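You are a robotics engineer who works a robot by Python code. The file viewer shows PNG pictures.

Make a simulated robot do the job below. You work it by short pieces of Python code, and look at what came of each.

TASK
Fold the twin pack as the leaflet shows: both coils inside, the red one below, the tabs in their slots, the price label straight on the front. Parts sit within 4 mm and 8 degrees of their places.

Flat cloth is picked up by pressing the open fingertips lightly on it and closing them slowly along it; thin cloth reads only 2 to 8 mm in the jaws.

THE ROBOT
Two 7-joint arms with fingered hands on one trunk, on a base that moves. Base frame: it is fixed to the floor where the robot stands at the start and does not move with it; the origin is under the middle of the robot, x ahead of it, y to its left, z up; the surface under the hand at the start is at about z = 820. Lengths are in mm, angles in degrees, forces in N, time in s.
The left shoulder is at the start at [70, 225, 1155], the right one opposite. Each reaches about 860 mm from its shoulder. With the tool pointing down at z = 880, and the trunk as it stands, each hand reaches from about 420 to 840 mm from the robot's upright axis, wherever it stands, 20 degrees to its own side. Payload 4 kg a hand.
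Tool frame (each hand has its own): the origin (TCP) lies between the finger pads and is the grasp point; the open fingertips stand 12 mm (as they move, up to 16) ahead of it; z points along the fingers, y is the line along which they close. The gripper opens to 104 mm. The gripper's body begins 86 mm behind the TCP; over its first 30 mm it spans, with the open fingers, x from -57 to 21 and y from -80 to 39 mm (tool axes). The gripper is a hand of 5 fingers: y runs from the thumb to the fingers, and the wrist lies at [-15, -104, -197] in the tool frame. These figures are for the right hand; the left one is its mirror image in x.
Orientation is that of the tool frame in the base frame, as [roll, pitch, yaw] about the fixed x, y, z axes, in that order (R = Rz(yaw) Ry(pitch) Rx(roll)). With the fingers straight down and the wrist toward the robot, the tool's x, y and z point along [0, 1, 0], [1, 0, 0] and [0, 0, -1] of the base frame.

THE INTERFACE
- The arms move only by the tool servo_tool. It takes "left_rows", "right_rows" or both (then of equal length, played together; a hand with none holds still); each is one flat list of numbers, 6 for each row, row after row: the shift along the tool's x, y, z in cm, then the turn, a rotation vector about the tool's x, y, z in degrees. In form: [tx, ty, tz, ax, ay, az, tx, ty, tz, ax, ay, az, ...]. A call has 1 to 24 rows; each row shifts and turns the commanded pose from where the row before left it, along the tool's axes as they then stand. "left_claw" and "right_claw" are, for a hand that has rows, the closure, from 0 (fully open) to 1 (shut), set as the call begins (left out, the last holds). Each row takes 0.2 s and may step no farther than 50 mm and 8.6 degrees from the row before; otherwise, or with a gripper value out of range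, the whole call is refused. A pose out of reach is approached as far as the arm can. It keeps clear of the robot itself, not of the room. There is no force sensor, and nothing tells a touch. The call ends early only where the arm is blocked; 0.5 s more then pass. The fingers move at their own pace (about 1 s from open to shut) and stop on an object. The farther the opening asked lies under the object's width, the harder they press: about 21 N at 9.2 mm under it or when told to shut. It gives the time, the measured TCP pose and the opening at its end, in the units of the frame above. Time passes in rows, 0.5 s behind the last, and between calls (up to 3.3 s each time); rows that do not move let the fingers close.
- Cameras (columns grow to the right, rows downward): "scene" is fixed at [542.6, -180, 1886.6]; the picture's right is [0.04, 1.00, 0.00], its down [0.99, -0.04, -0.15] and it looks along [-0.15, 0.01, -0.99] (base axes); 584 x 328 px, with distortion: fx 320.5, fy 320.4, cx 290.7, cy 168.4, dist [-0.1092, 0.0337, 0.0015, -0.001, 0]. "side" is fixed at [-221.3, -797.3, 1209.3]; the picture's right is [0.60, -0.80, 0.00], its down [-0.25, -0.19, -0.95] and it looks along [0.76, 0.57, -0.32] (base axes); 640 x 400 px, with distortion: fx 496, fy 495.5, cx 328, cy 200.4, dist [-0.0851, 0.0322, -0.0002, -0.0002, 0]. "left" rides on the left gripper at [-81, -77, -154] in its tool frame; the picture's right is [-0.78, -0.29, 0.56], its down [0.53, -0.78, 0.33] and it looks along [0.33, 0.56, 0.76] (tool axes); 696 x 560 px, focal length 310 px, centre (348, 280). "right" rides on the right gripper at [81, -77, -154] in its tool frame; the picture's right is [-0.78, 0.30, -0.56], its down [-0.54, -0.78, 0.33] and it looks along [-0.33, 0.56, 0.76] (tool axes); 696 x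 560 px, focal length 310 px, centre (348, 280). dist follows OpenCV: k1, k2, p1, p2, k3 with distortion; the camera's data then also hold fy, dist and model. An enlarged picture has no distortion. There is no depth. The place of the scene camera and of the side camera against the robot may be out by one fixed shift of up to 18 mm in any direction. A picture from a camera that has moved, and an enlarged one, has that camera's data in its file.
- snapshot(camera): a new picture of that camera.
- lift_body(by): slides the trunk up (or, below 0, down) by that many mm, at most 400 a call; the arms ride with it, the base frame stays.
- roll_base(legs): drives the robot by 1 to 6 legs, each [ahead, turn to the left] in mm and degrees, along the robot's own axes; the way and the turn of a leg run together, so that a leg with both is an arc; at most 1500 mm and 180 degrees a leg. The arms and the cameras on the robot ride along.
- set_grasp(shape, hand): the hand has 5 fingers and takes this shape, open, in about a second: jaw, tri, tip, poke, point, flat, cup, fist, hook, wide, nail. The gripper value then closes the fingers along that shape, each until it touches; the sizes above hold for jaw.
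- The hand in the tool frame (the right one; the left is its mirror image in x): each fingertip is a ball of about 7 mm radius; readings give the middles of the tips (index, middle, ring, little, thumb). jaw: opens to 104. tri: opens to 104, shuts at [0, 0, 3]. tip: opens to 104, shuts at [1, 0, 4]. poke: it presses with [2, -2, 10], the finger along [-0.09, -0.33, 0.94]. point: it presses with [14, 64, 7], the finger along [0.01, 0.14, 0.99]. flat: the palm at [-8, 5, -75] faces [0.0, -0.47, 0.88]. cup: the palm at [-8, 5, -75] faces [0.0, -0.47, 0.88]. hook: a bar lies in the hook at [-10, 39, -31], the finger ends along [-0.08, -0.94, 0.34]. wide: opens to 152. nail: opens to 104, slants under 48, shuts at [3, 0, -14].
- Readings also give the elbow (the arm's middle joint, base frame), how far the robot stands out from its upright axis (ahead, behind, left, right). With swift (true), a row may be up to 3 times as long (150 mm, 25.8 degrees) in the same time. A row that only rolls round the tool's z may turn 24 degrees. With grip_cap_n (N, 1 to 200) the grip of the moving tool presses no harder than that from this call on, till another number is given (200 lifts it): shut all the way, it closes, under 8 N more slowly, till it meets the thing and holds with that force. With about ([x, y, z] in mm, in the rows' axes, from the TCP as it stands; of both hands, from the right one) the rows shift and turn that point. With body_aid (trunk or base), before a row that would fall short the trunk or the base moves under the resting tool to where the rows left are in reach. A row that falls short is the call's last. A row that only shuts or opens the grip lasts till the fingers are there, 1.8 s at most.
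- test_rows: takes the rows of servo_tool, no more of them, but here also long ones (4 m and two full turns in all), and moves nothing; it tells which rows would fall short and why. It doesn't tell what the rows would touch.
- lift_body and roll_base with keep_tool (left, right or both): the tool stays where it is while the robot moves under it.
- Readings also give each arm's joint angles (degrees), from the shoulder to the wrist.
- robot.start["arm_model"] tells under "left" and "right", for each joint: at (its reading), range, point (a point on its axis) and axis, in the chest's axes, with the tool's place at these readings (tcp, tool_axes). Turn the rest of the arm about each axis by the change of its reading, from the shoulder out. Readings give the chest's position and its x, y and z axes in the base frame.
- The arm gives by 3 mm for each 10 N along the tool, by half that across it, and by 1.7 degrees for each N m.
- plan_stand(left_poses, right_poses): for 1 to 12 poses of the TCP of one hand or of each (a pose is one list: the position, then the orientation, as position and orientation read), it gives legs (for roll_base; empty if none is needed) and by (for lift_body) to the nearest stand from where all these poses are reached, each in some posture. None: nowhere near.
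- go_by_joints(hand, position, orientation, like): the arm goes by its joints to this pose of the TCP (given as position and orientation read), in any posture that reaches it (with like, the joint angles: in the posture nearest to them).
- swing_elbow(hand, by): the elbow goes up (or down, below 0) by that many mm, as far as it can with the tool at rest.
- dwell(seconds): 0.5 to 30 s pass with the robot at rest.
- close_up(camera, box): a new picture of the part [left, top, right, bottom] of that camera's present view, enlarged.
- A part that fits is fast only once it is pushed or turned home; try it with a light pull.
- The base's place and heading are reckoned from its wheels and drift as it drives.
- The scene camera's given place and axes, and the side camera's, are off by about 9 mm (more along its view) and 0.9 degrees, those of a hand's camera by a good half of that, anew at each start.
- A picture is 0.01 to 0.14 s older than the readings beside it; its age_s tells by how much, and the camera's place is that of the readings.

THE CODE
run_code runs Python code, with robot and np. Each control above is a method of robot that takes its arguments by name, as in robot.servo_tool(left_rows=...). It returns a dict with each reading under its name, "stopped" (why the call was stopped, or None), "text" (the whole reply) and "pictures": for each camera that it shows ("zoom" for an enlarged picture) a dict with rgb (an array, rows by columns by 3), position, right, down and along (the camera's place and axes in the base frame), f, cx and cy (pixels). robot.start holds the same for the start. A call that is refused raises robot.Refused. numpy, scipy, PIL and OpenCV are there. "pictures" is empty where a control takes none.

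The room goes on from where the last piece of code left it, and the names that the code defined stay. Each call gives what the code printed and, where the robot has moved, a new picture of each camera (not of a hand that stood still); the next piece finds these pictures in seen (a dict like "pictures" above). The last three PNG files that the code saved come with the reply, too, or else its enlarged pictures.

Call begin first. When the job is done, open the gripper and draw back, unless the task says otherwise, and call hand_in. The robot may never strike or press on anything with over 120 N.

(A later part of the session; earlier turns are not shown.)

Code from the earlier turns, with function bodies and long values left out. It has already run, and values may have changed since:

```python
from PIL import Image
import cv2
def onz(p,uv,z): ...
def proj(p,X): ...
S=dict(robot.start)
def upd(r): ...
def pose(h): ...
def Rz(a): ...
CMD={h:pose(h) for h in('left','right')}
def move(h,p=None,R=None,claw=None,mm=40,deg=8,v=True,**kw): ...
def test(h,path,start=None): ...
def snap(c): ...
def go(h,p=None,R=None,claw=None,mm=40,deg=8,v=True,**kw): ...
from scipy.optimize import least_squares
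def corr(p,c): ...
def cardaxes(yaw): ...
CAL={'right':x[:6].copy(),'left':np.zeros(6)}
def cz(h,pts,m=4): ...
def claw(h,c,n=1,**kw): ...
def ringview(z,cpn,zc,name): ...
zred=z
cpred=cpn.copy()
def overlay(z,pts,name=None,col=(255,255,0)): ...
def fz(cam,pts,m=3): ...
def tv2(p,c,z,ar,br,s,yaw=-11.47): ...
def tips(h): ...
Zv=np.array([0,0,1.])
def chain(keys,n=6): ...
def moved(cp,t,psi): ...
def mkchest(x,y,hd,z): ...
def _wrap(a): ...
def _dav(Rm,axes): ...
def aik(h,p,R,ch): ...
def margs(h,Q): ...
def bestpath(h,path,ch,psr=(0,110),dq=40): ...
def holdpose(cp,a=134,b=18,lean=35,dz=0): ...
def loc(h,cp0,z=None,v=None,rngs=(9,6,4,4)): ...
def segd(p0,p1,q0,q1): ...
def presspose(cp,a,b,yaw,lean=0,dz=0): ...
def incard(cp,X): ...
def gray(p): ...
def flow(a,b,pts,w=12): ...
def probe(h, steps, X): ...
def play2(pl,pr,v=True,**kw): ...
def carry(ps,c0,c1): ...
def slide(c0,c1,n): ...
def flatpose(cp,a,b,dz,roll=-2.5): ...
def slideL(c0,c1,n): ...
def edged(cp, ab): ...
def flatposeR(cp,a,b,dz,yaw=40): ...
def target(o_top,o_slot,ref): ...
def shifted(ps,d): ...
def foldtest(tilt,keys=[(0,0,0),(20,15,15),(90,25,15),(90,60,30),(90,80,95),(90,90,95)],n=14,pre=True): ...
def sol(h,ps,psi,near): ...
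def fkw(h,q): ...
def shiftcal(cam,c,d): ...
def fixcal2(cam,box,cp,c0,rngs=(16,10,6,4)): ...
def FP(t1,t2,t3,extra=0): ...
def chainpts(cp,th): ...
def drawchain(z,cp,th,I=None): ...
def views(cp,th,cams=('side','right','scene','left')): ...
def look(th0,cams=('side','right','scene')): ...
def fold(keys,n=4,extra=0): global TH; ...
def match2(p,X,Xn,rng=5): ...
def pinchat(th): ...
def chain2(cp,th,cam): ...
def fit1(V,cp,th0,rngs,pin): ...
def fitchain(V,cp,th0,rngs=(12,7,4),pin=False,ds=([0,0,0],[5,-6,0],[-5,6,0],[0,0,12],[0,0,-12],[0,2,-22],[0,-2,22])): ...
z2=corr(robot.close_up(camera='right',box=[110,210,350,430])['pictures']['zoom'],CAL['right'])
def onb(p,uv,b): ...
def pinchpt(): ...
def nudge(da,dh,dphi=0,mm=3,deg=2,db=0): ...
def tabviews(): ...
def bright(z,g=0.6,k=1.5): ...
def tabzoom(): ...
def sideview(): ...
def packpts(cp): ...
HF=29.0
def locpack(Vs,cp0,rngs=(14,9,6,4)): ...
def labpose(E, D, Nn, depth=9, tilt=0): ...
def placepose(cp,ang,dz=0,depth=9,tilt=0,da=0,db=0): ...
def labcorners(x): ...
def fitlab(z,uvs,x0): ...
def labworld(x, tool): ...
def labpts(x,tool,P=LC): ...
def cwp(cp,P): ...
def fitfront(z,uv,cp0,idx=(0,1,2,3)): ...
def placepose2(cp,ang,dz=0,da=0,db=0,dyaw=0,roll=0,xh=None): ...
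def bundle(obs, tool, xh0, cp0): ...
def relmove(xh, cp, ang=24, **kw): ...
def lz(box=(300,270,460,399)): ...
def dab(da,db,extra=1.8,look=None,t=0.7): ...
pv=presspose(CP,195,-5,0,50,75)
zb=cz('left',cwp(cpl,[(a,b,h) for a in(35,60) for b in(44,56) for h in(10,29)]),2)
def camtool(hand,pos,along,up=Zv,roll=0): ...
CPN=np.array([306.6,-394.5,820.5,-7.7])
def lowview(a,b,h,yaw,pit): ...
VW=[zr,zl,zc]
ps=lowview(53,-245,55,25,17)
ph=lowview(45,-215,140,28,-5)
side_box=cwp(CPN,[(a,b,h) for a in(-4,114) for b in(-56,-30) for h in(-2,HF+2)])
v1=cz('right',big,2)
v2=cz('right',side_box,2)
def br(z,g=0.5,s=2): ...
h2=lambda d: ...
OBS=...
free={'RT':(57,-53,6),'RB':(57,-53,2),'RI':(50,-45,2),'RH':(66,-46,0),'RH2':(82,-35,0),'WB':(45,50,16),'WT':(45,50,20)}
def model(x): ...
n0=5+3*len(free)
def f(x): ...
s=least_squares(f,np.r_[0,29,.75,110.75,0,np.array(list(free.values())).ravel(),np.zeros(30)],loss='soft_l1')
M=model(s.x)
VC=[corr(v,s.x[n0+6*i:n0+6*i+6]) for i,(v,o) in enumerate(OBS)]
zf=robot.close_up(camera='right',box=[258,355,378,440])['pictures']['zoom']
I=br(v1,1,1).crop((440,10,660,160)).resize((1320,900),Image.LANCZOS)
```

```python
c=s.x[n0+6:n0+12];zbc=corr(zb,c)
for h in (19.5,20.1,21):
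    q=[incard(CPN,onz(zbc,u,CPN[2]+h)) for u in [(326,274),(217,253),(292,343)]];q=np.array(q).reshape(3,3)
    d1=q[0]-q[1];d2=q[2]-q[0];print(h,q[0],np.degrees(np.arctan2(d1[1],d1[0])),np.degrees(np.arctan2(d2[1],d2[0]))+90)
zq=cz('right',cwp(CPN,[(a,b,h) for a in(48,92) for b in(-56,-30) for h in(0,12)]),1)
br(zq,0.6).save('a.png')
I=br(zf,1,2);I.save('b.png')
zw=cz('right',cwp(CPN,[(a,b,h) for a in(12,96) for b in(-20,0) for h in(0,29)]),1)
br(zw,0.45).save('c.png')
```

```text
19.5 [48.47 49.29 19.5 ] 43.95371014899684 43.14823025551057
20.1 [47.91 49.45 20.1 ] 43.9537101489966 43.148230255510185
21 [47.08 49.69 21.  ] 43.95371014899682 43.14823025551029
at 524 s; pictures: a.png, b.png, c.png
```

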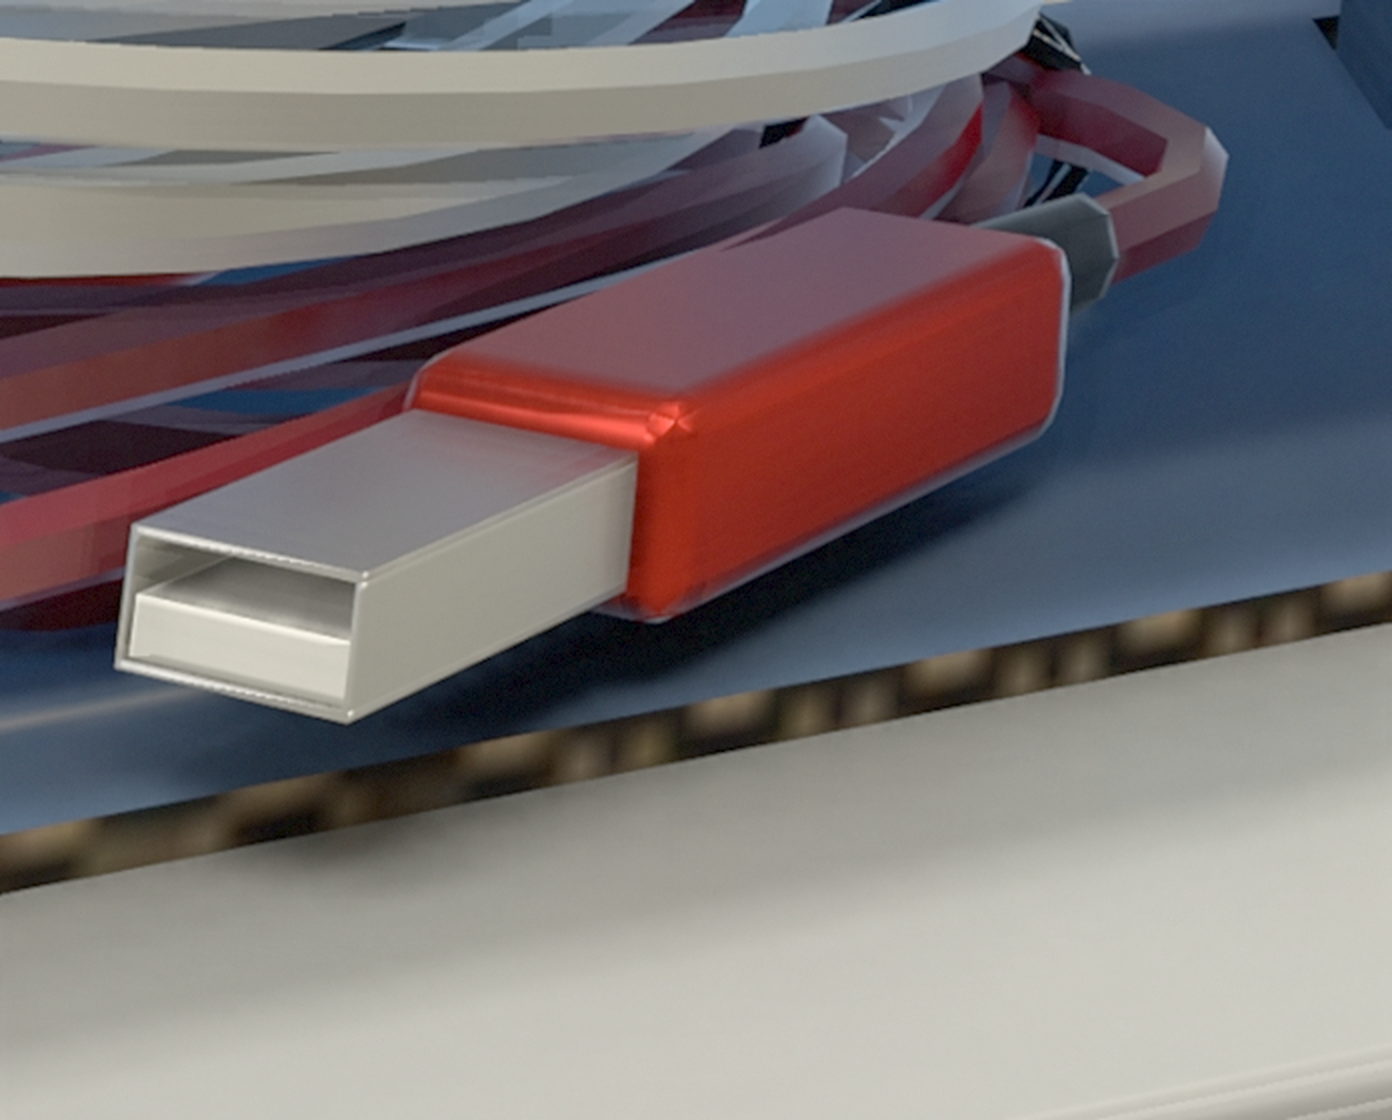

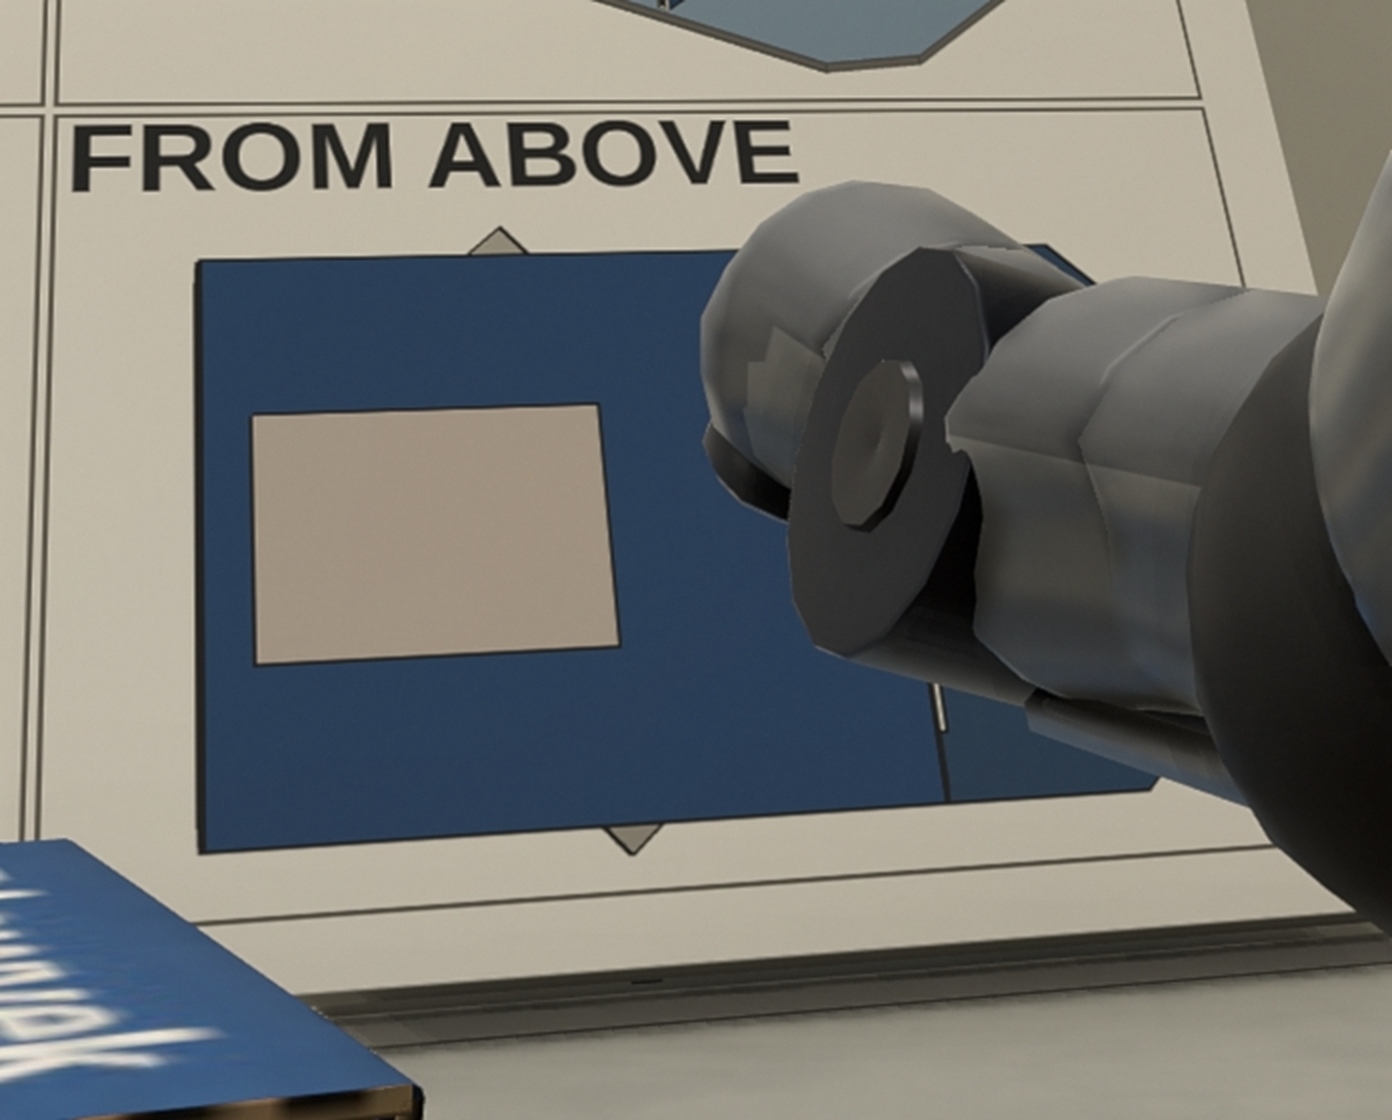

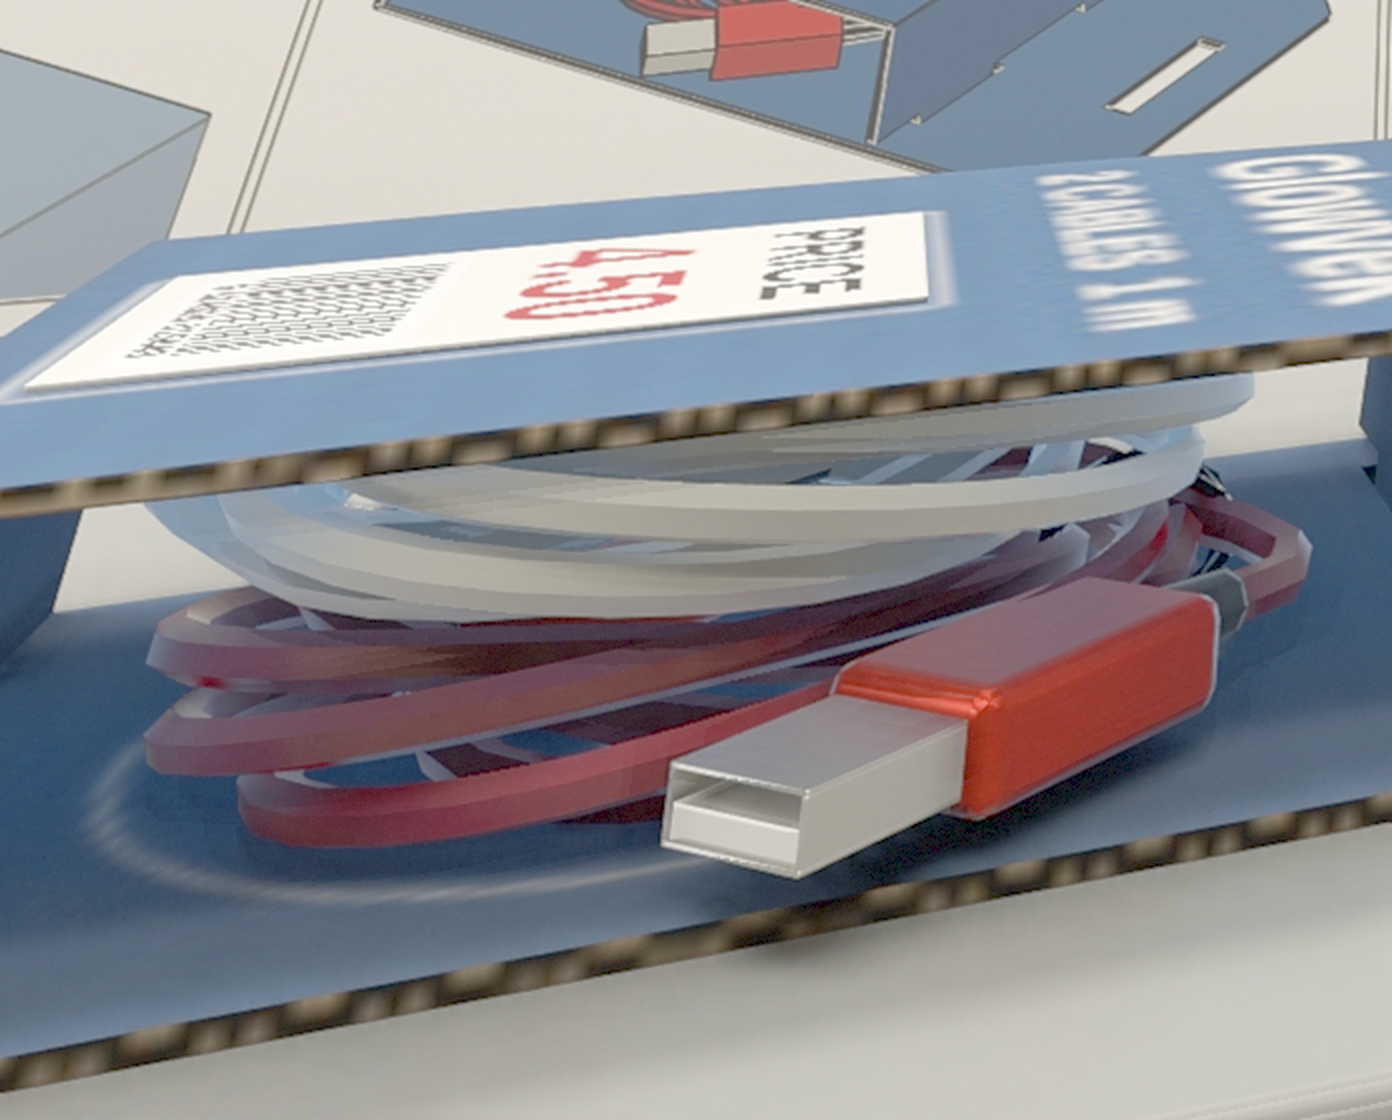

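```python
src=np.float32([(198,262),(201,853),(1046,245),(1152,788),(949,801)]);dst=np.float32([(-.5,46.8),(-.5,-46.8),(142.5,46.8),(142.5,-46.8),(110.5,-46.8)])
Hh,_=cv2.findHomography(src,dst)
Q=cv2.perspectiveTransform(np.float32([[(251,415),(598,404),(620,646),(256,665),(500,228),(469,255),(527,253),(633,854),(606,826),(663,823),(949,801)]]),Hh)[0];print(Q)
ang=lambda d:np.degrees(np.arctan2(d[1],d[0]))
print('leaflet white',ang(Q[4]-Q[5]),ang(Q[6]-Q[4])+90,'red',ang(Q[9]-Q[7]),ang(Q[7]-Q[8])+90)
zqc=corr(zq,s.x[n0+18:n0+24])
uvq=(np.array([(133,524),(366,578),(349,722),(115,667),(419,410),(637,452),(627,596)])+.5)/2-.5
def shell(x):
    u=np.array([np.cos(np.radians(x[3])),np.sin(np.radians(x[3])),0]);w=np.array([-u[1],u[0],0]);o=np.array(x[:3])
    W_,H_,L_=x[4:7]
    return np.array([o+W_*w,o,o-H_*Zv,o+W_*w-H_*Zv,o+W_*w+L_*u,o+L_*u,o+L_*u-H_*Zv])
v1c=VC[4];uv1=(np.array([(613,905),(689,941),(690,966),(614,938)])+.5)/2-.5
def f(x):return np.r_[(proj(zqc,cwp(CPN,shell(x)))-uvq).ravel()*.5,(proj(v1c,cwp(CPN,shell(x)[:4]))-uv1).ravel(),(proj(VC[0],cwp(CPN,shell(x)[1:2]))-[243,431]).ravel(),(proj(VC[2],cwp(CPN,shell(x)[1:2]))-[331.75,55.75]).ravel()*2]
sq=least_squares(f,[59.5,-54,7.4,40,12,4.5,12]);print(sq.x,sq.fun.round(1))
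```

```text
[[  7.49  20.03]
 [ 62.22  19.94]
 [ 62.25 -20.01]
 [  7.65 -19.96]
 [ 48.51  51.99]
 [ 43.09  47.11]
 [ 52.67  47.26]
 [ 61.41 -51.26]
 [ 57.78 -46.96]
 [ 66.27 -47.08]
 [110.24 -46.7 ]]
leaflet white 41.975697 41.386818 red 40.646374 40.10099
[ 59.73 -54.15   8.46  40.13  12.     4.4   11.99] [-0.1  0.8 -0.8  0.1 -0.6  0.7  0.   0.4 -0.7  0.4  0.7  0.9  0.  -1.2  0.4 -0.6 -0.1 -3.7  0.4  0.5  0.9 -0.7  0.9 -0.9  0.6 -2.8]
at 524 s; pictures: none, as the robot has not moved
```

```python
go('right',*ph,mm=12,deg=5)
go('right',CMD['right'][0]+[-15,0,25],mm=12)
pn=flatposeR(CPN,60,-80,75,0);print(pn[0],test('right',[pn,flatposeR(CPN,60,-58,1,0)]))
go('right',*pn,mm=20,deg=6)
r=upd(robot.set_grasp(shape='flat',hand='right'));claw('right',0,3);r=upd(robot.dwell(seconds=1.0))
print(incard(CPN,tips('right')),S['right_elbow'])
```

```text
right at [ 237.1 -519.   907.9] err [-0.79  1.77  1.36] [ 0.06  0.22 -0.21] w 31.8 q [ 46.  39. -99.  96. 122.  78. -24.]
right at [ 221.  -519.5  933.8] err [0.31 2.27 0.46] [-0.37  0.17 -0.13] w 31.8 q [  47.   42. -100.  103.  123.   80.  -27.]
[ 114.   -419.62  882.6 ] right hand would fall short: row 1, 2 (row 1: joint 5 at its end (1 is at the shoulder); short by 64.0 mm and 30.0 degrees; another posture of the arm reaches the last pose; with body_aid the robot looks for a place from which the rows are in reach)
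right fingertips at the last pose, as now bent (base frame): [[158.0, -427.0, 803.0], [130.0, -431.0, 854.0], [125.0, -448.0, 862.0], [123.0, -459.0, 869.0], [112.0, -421.0, 804.0]]
right hand would fall short: row 1 (row 1: joint 5 at its end (1 is at the shoulder); short by 64.0 mm and 30.0 degrees; another posture of the arm reaches the last pose; with body_aid the robot looks for a place from which the rows are in reach)
right fingertips at the last pose, as now bent (base frame): [[136.0, -424.0, 877.0], [108.0, -429.0, 928.0], [103.0, -445.0, 936.0], [101.0, -456.0, 943.0], [90.0, -418.0, 878.0]]
Traceback (most recent call last):
  File "code146", line 4, in <module>
    go('right',*pn,mm=20,deg=6)
    ~~^^^^^^^^^^^^^^^^^^^^^^^^^
  File "code7", line 8, in go
    print(t);raise RuntimeError('unreachable')
             ^^^^^^^^^^^^^^^^^^^^^^^^^^^^^^^^^
RuntimeError: unreachable
at 526 s; pictures: scene, right, side
```

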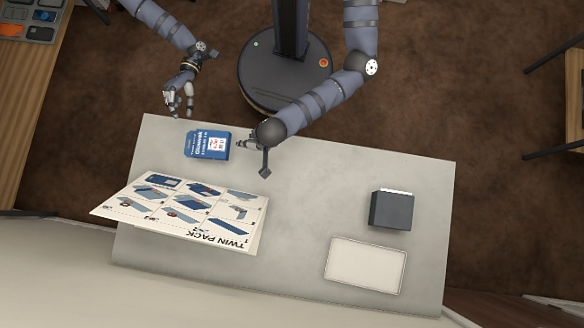

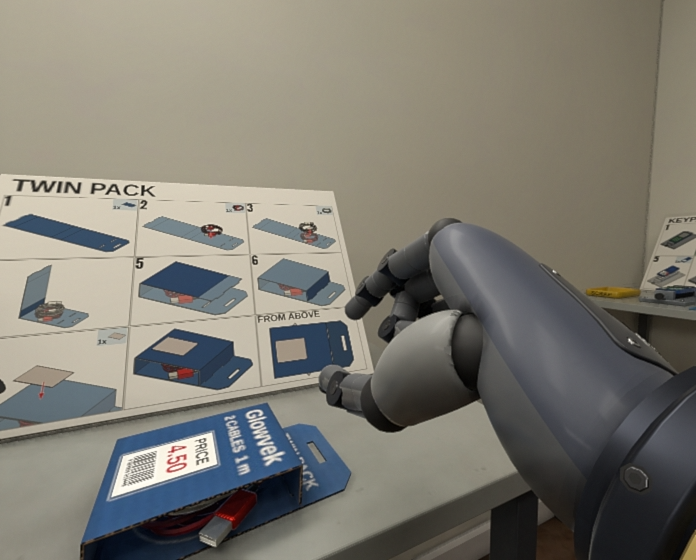

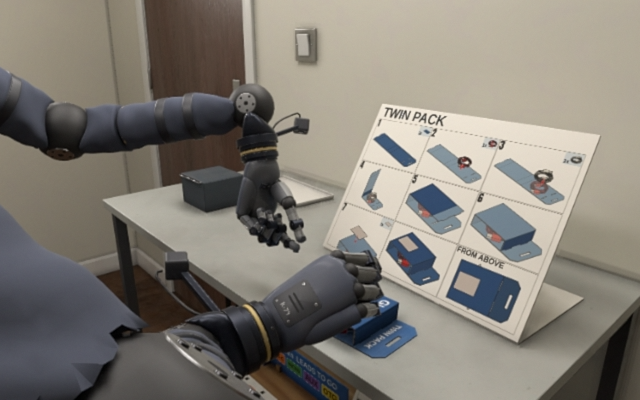

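```python
back=shifted(pv,[-25,0,40])
via=flatposeR(CPN,110,-70,90,45)
for yaw in (0,15,30):
    print(yaw,test('right',[back,via,flatposeR(CPN,60,-80,75,yaw),flatposeR(CPN,60,-58,1,yaw)]).split('\n')[0])
```

```text
0 every row is in reach
15 every row is in reach
30 every row is in reach
at 526 s; pictures: scene, side
```

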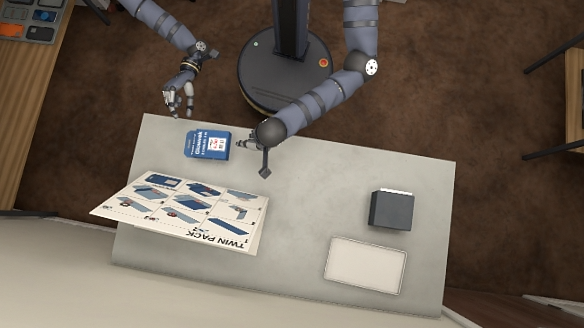

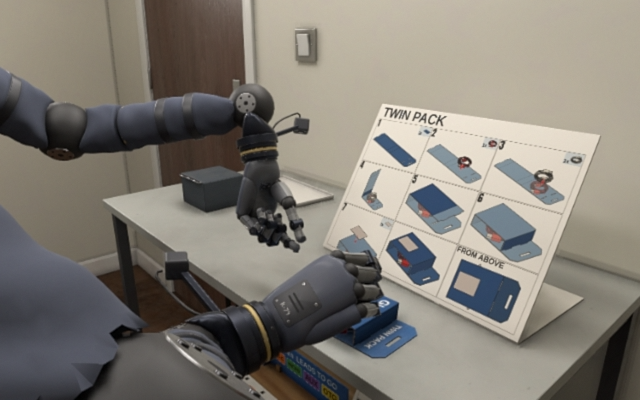

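```python
go('right',*back,mm=20,deg=6)
go('right',*via,mm=20,deg=6)
go('right',*flatposeR(CPN,60,-80,70,15),mm=20,deg=6)
r=upd(robot.set_grasp(shape='flat',hand='right'));claw('right',0,3);r=upd(robot.dwell(seconds=1.0))
print(incard(CPN,tips('right')),S['right_elbow'])
go('right',*flatposeR(CPN,60,-72,14,15),mm=8)
r=upd(robot.dwell(seconds=0.6))
print(incard(CPN,tips('right')))
nb=cwp(CPN,[(a,b,h) for a in(20,100) for b in(-85,56) for h in(0,HF)])
def zscene(): 
    return corr(fz('scene',nb+[0,13,0],2),s.x[n0+12:n0+18])
zc=zscene();I=overlay(zc,np.vstack([tips('right')[:3],cwp(CPN,[M['RT'],M['p2'],M['p3'],M['p0'],M['p1']])]));I.resize((1168,656),Image.LANCZOS).save('c.png')
zq=cz('right',cwp(CPN,[(a,b,h) for a in(20,100) for b in(-85,-30) for h in(0,HF)]),2);overlay(zq,np.vstack([tips('right')[:3],cwp(CPN,[M['RT'],M['p2'],M['p3']])]),'a.png')
zs=fz('side',cwp(CPN,[(a,b,h) for a in(0,120) for b in(-85,-30) for h in(0,HF+10)]),10);Image.fromarray(zs['rgb']).save('b.png')
```

```text
right at [ 253.4 -581.6  943. ] err [-0.37  2.14  1.75] [-0.05  0.33 -0.19] w 31.8 q [ 65.  52. -86.  75. 140. -31. -12.]
right at [ 131.5 -553.2  897.9] err [-0.16  1.33 -0.3 ] [-0.24  0.32 -0.1 ] w 31.8 q [  78.   61. -104.  106.   87.  -31.  -15.]
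right at [ 110.4 -448.7  875.8] err [1.07 1.03 1.8 ] [-0.2  -0.03 -0.  ] w 31.8 q [ 62.  50. -95. 124.  26. -57.  64.]
[[  44.69  -97.25   78.97]
 [  63.62  -81.48   73.48]
 [  85.76  -83.99   79.12]
 [ 114.2   -99.81   90.58]
 [  26.63 -141.34  102.14]] [-166.2, -725.0, 1144.9]
right at [ 119.2 -450.9  820.3] err [0.2  2.15 1.3 ] [-0.19 -0.12 -0.  ] w 0.1 q [ 57.  47. -97. 115.  20. -51.  65.]
[[  45.45  -88.67   24.37]
 [  64.37  -72.91   18.88]
 [  86.51  -75.41   24.52]
 [ 114.95  -91.23   35.98]
 [  27.39 -132.76   47.54]]
at 539 s; pictures: scene, right, side, c.png, a.png, b.png
```

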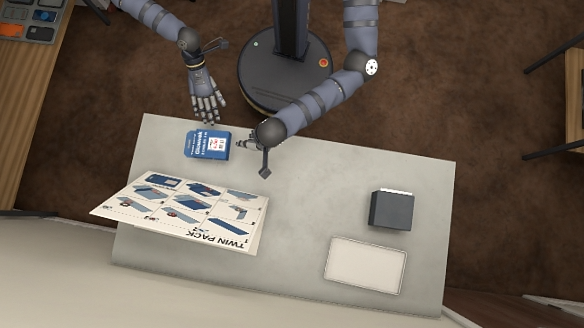

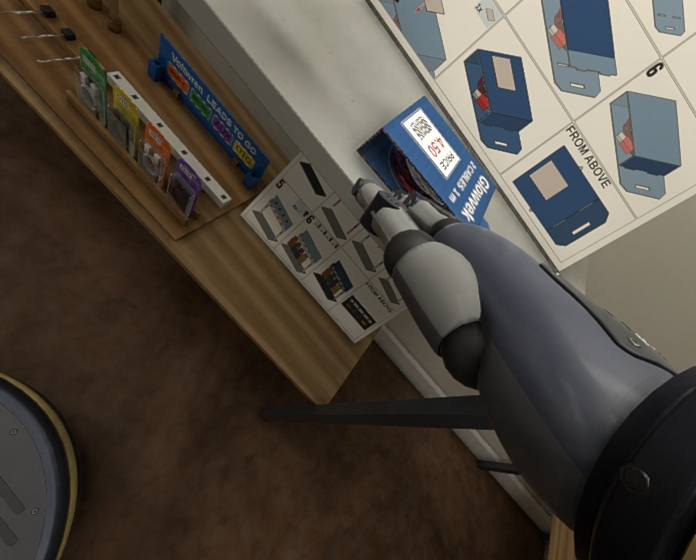

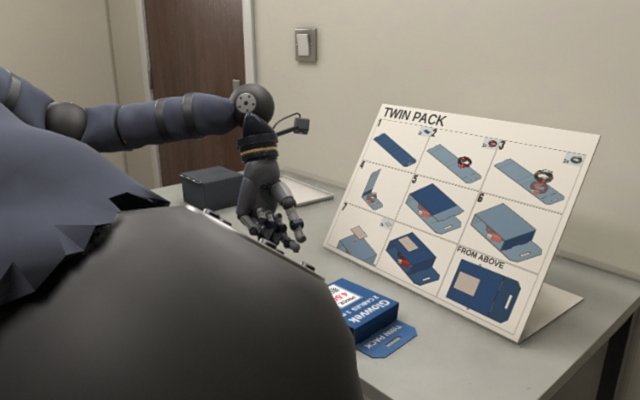

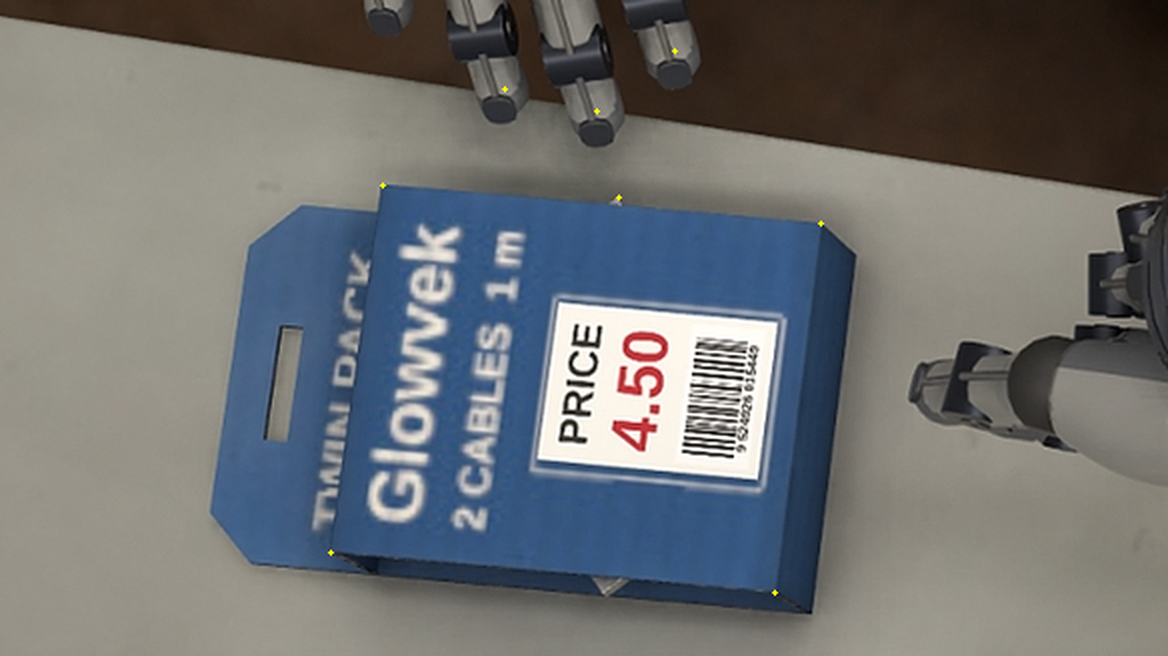

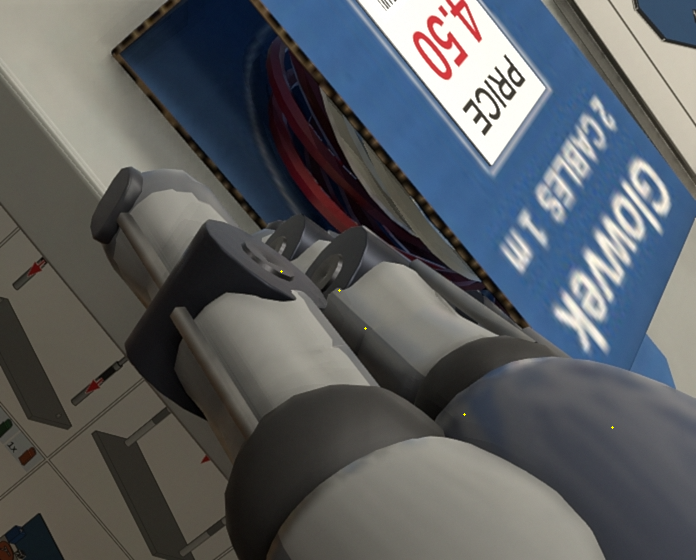

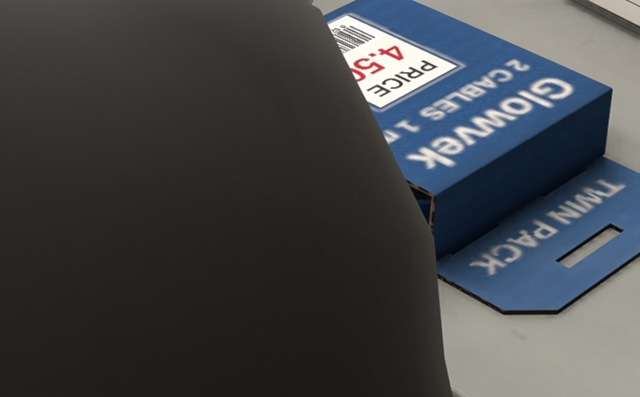

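```python
A,B=cardaxes(CPN[3])
pl_=corr(snap('left'),CAL['left']);u0=proj(pl_,cwp(CPN,[M['WB']]))[0];bx=[int(u0[0]-58),int(u0[1]-40),int(u0[0]+58),int(u0[1]+53)]
def lw(): return robot.close_up(camera='left',box=bx)['pictures']['zoom']
w0=lw();Image.fromarray(w0['rgb']).save('a.png')
go('right',CMD['right'][0]-5.3*A+3*B-6*Zv,mm=3)
go('right',CMD['right'][0]+2*B-4*Zv,mm=1.5)
r=upd(robot.dwell(seconds=0.5));print(incard(CPN,tips('right'))[:3])
zc=zscene();I=overlay(zc,np.vstack([tips('right')[:3],cwp(CPN,[M['RT'],M['p2'],M['p3'],M['p0'],M['p1']])]));I.resize((1168,656),Image.LANCZOS).save('c.png')
w1=lw();Image.fromarray(w1['rgb']).save('b.png')
```

```text
right at [ 122.1 -445.9  813. ] err [0.98 2.   2.6 ] [-0.19 -0.12 -0.  ] w 0.1 q [ 56.  46. -97. 114.  19. -51.  65.]
right at [ 124.6 -445.8  810.1] err [0.46 1.64 1.5 ] [-0.19 -0.12 -0.  ] w 0.1 q [ 56.  45. -97. 113.  19. -51.  65.]
[[ 39.81 -83.84  13.57]
 [ 58.77 -68.11   8.08]
 [ 80.9  -70.66  13.72]]
at 541 s; pictures: scene, right, side, a.png, c.png, b.png
```

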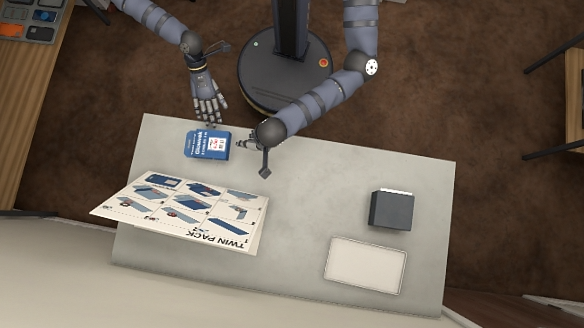

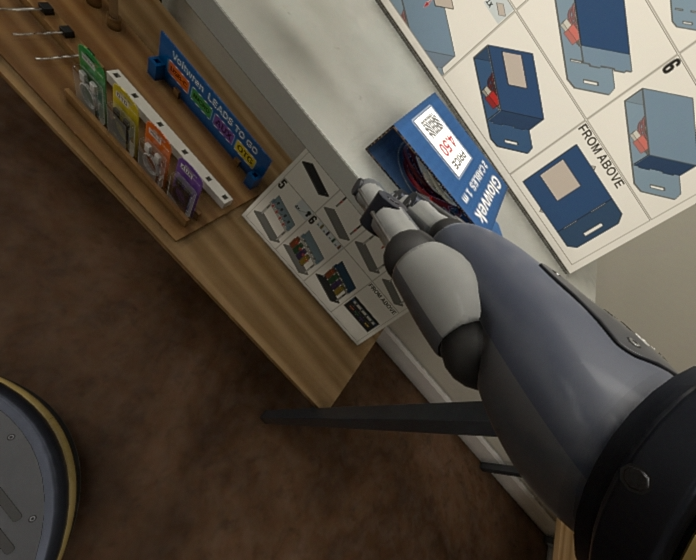

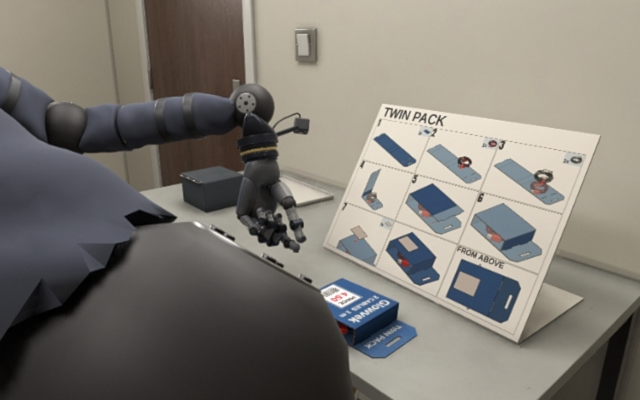

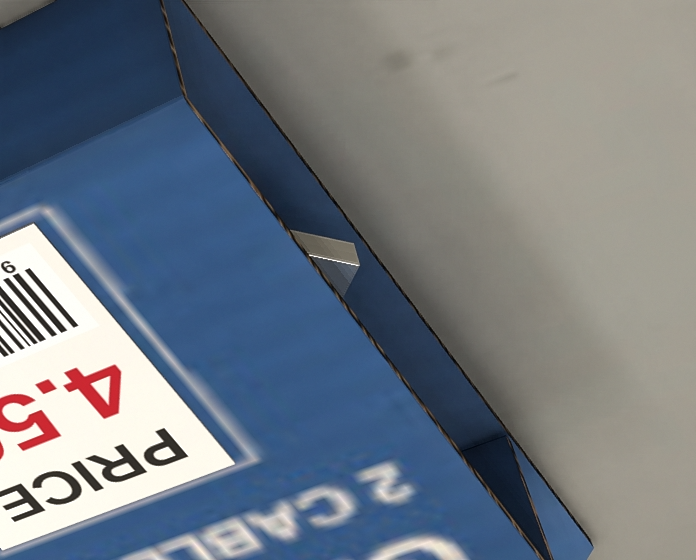

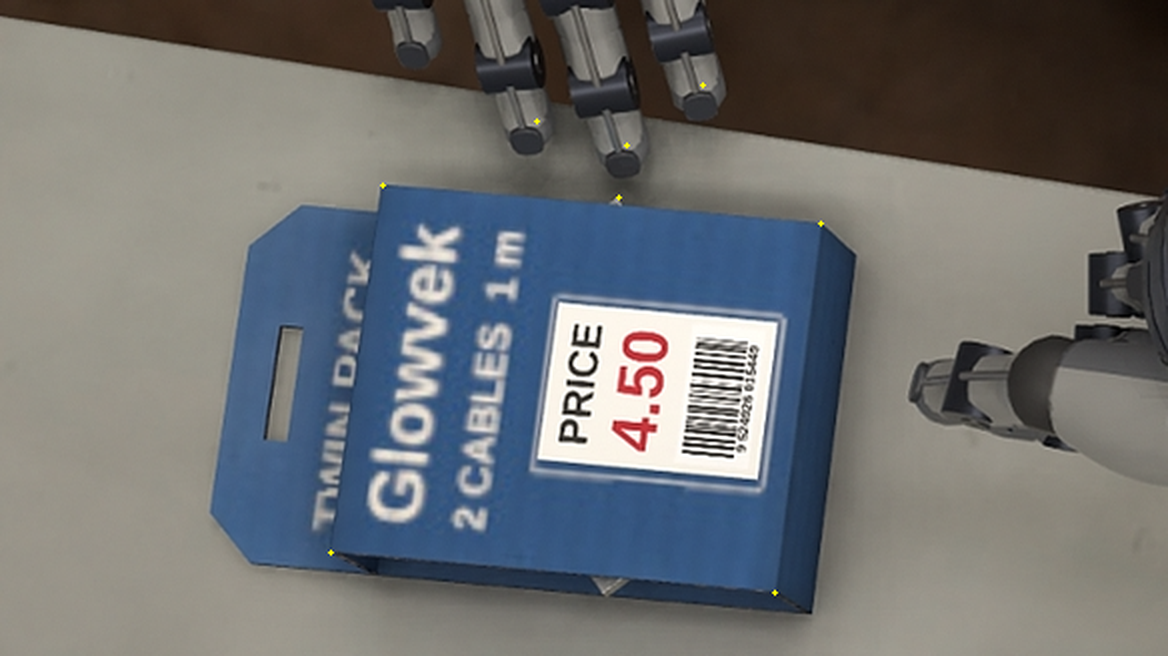

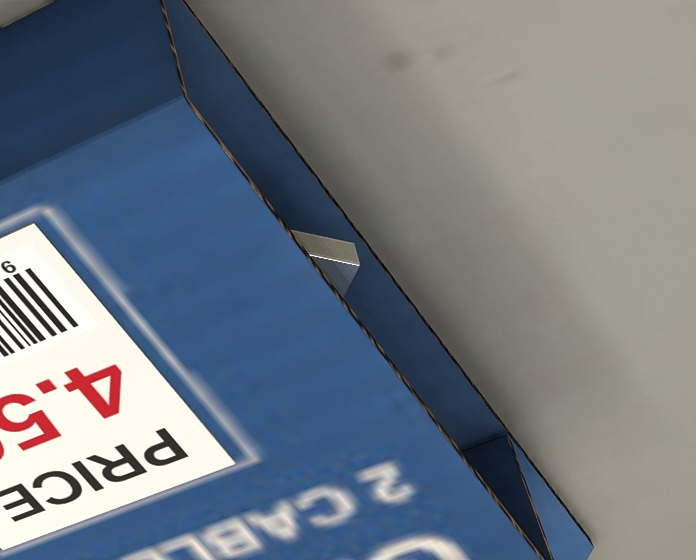

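```python
TP=np.array([(356,258),(186,97),(237,463),(508,437),(36,224),(398,60)],float)
Hs=[19,HF,HF,0,HF,-1]
def moved_(w):
    fl=flow(w0,w,TP,9);a_=corr(w0,CAL['left'])
    d=np.array([onz(a_,u+f_,CPN[2]+h)-onz(a_,u,CPN[2]+h) for u,f_,h in zip(TP,fl,Hs)])
    return np.stack([d@A,d@B],1)
for k in range(9):
    move('right',CMD['right'][0]+1.0*B,mm=0.5,v=False)
    w=lw();d=moved_(w);print(k,incard(CPN,tips('right'))[1],d.round(2).tolist())
    if np.abs(d[:5]).max()>0.4:break
Image.fromarray(w['rgb']).save('b.png')
zc=zscene();Image.fromarray(zc['rgb']).resize((1168,656),Image.LANCZOS).save('c.png')
```

```text
0 [ 58.34 -66.45   9.08] [[-0.0, 0.08], [-0.09, 0.07], [-0.0, 0.09], [-0.05, 0.05], [-0.02, 0.08], [-0.6, -10.94]]
1 [ 58.99 -65.25   8.58] [[-0.05, 0.09], [-0.05, 0.09], [-0.03, 0.1], [-0.03, 0.08], [-0.03, 0.1], [-0.07, -0.19]]
2 [ 57.32 -64.87   9.88] [[0.0, 0.05], [-0.03, 0.05], [0.0, 0.05], [0.04, 0.03], [-0.01, 0.04], [-0.08, -0.43]]
3 [ 58.29 -64.57   9.06] [[0.0, 0.0], [0.08, 0.0], [-0.03, -0.0], [0.05, 0.03], [0.03, 0.0], [0.08, 0.88]]
4 [ 58.85 -62.75  10.28] [[0.01, 0.08], [-0.09, 0.07], [0.01, 0.09], [-0.03, 0.04], [-0.02, 0.08], [-1.85, -13.06]]
5 [ 58.37 -62.82   8.38] [[0.03, 0.51], [-0.07, 0.17], [0.02, 0.21], [-0.01, 0.22], [-0.02, 0.17], [-0.15, -0.79]]
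at 545 s; pictures: scene, right, side, b.png, c.png
```

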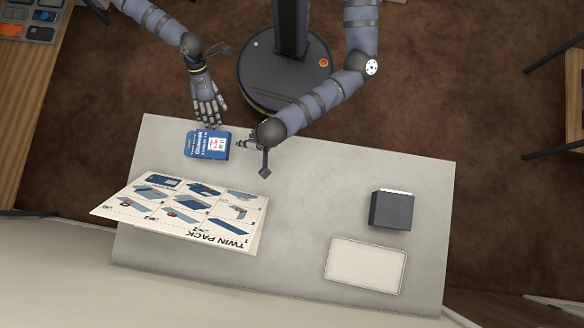

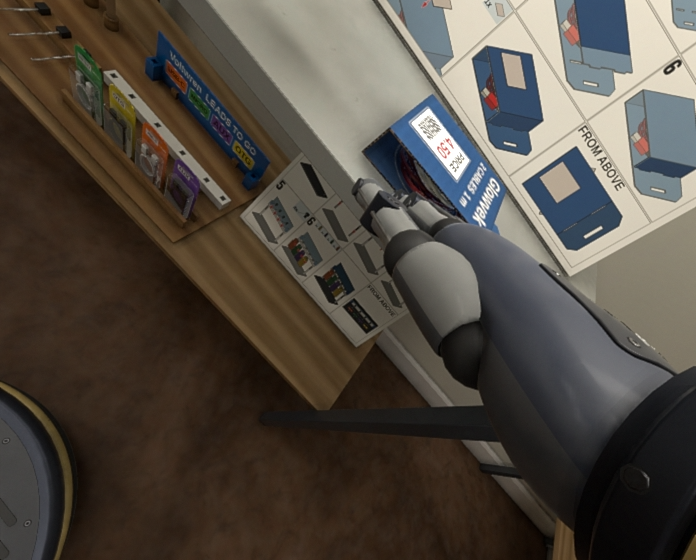

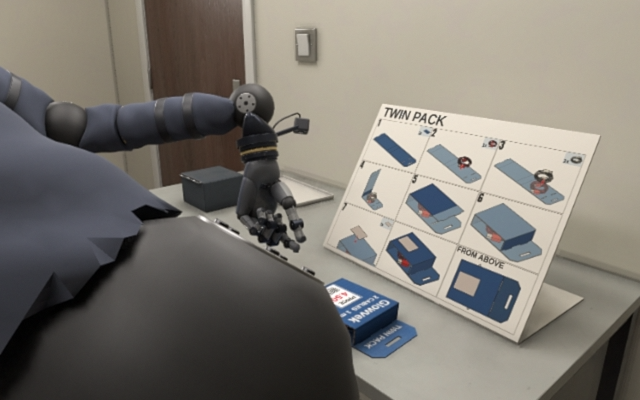

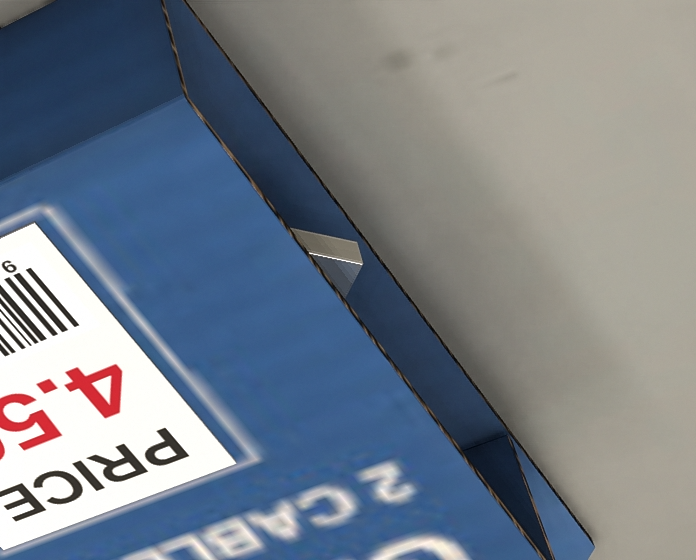

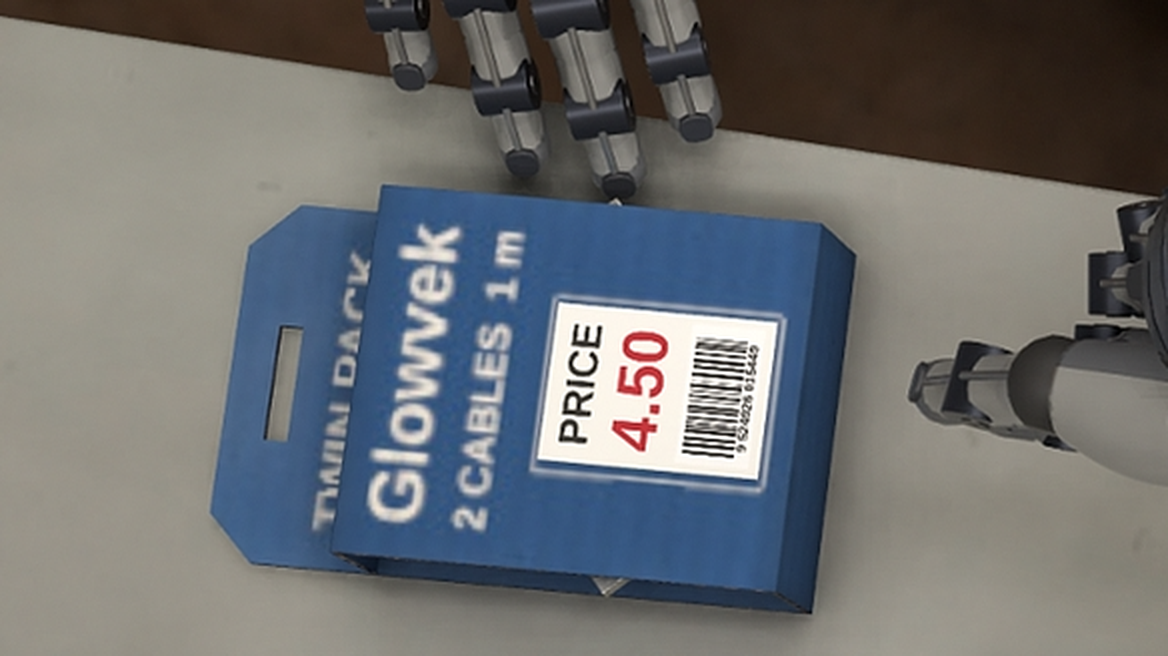

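```python
for k in range(5):
    move('right',CMD['right'][0]+0.7*B,mm=0.35,v=False)
    w=lw();d=moved_(w);rel=d[0]-d[1:5].mean(0);print(k,incard(CPN,tips('right'))[1],'pack',d[1:5].mean(0).round(2),'coil in pack',rel.round(2))
    if rel[1]>1.7 or abs(rel[0])>1.5 or d[1:5,1].mean()>2.5:break
Image.fromarray(w['rgb']).save('b.png')
zc=zscene();Image.fromarray(zc['rgb']).resize((1168,656),Image.LANCZOS).save('c.png')
```

```text
0 [ 58.35 -62.65   8.76] pack [0.01 0.14] coil in pack [0.03 0.49]
1 [ 58.46 -59.78   9.18] pack [-0.08  0.34] coil in pack [0.02 1.32]
2 [ 58.45 -59.68   8.88] pack [-0.14  0.46] coil in pack [-0.03  2.22]
at 547 s; pictures: scene, side, b.png, c.png
```

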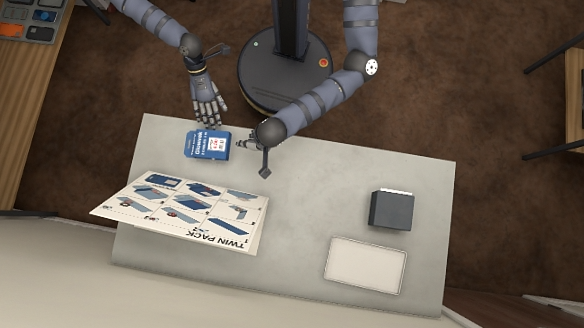

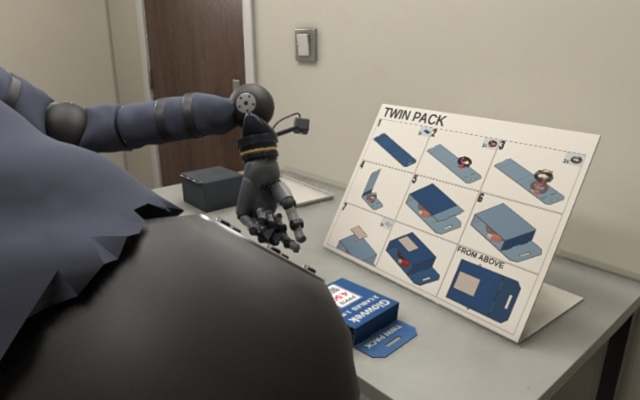

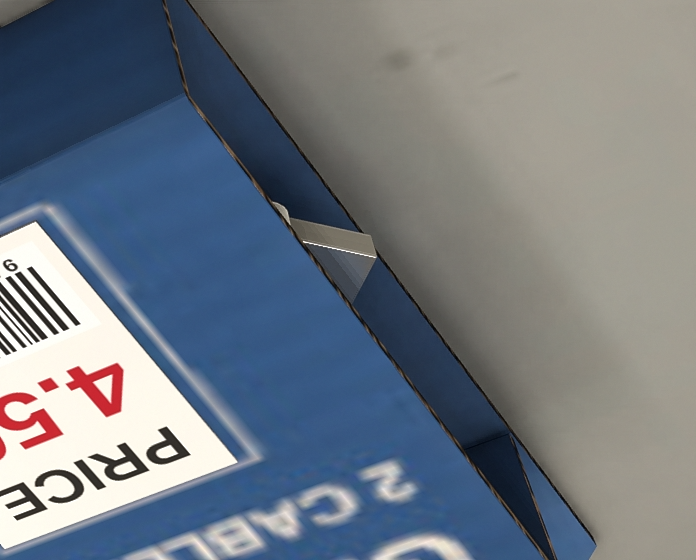

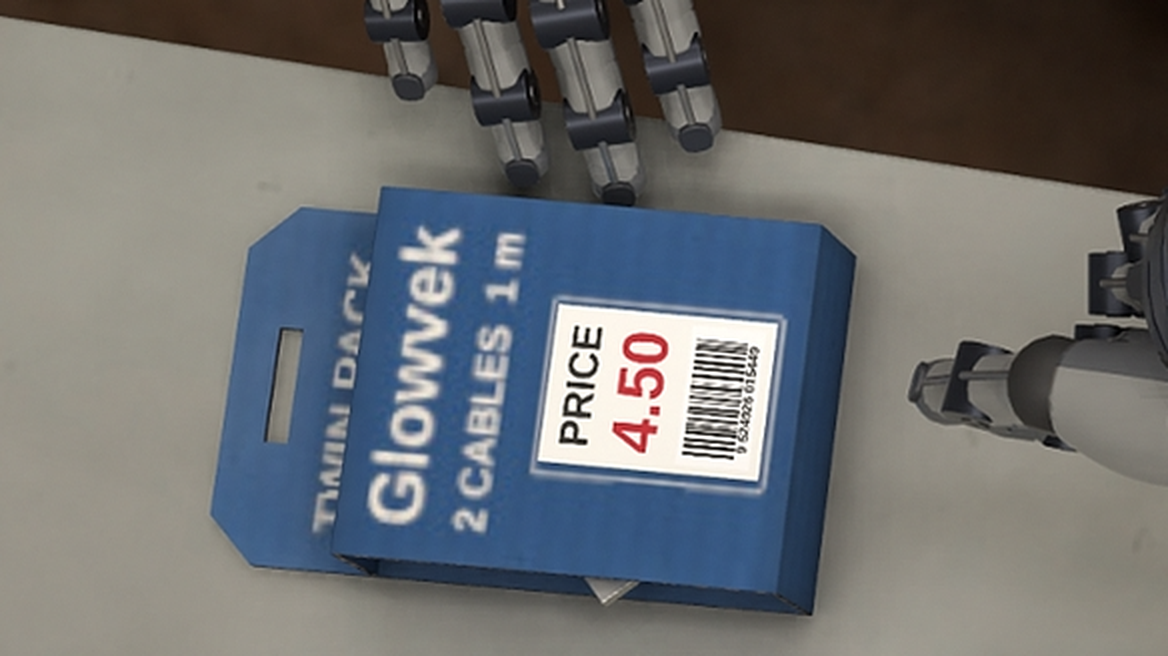

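```python
tip0=incard(CPN,tips('right'))[1].ravel();c0=CMD['right'][0].copy()
move('right',c0-4*B,mm=1,v=False);go('right',c0-16*B+5*Zv,mm=4);go('right',c0-16*B+42*Zv,mm=8)
d=moved_(lw());print('coil in pack',(d[0]-d[1:5].mean(0)).round(2))
def over(a,b,z): 
    p=c0+(a-58.5)*A+(b+60)*B;p[2]=z;return p
for b in (-24,24):
    go('right',over(108,b,853),mm=10,v=False)
    move('right',over(108,b,843),mm=3,v=False)
    move('right',over(108,b,836),mm=1,v=False)
    r=upd(robot.dwell(seconds=0.6));w=lw();d=moved_(w)
    print(incard(CPN,tips('right'))[:3],S['right_fingertips'][1],(CMD['right'][0]-pose('right')[0]).round(1),d[:5].round(2).tolist())
    z=cz('left',cwp(CPN,[(0,-55,0),(0,50,0),(135,-55,HF),(135,50,0),(100,0,HF+20)]),4);Image.fromarray(z['rgb']).save('a.png' if b<0 else 'b.png')
    move('right',over(108,b,843),mm=1,v=False)
    move('right',over(108,b,853),mm=4,v=False)
d=moved_(lw());print(d[:5].round(2).tolist())
```

```text
right at [ 116.5 -443.8  814.9] err [0.74 0.69 1.7 ] [-0.2  -0.03 -0.  ] w 0.1 q [ 55.  46. -97. 115.  19. -52.  66.]
right at [ 118.1 -444.4  853.1] err [-0.86  1.29  0.5 ] [-0.2  -0.03 -0.1 ] w 0.1 q [ 60.  48. -96. 120.  23. -55.  64.]
coil in pack [-0.08  2.49]
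[[ 88.45 -40.4   39.84]
 [106.99 -23.09  35.82]
 [129.54 -27.22  40.  ]] [-11.4, 107.5, -20.2] [0.7 0.6 0.4] [[-1.04, 3.6], [-0.96, 0.78], [-0.77, 1.27], [-1.01, 1.56], [-0.72, 0.86]]
[[ 90.26   7.    40.25]
 [108.74  23.64  37.81]
 [131.31  20.32  40.5 ]] [-11.2, 106.8, -21.7] [1.4 2.6 0.3] [[0.6, 2.85], [0.64, 0.47], [0.47, 0.33], [0.57, 0.18], [0.56, 0.47]]
[[1.89, 0.8], [1.81, -0.63], [1.08, -2.09], [1.94, -3.33], [1.12, -0.8]]
at 568 s; pictures: scene, right, side, a.png, b.png
```

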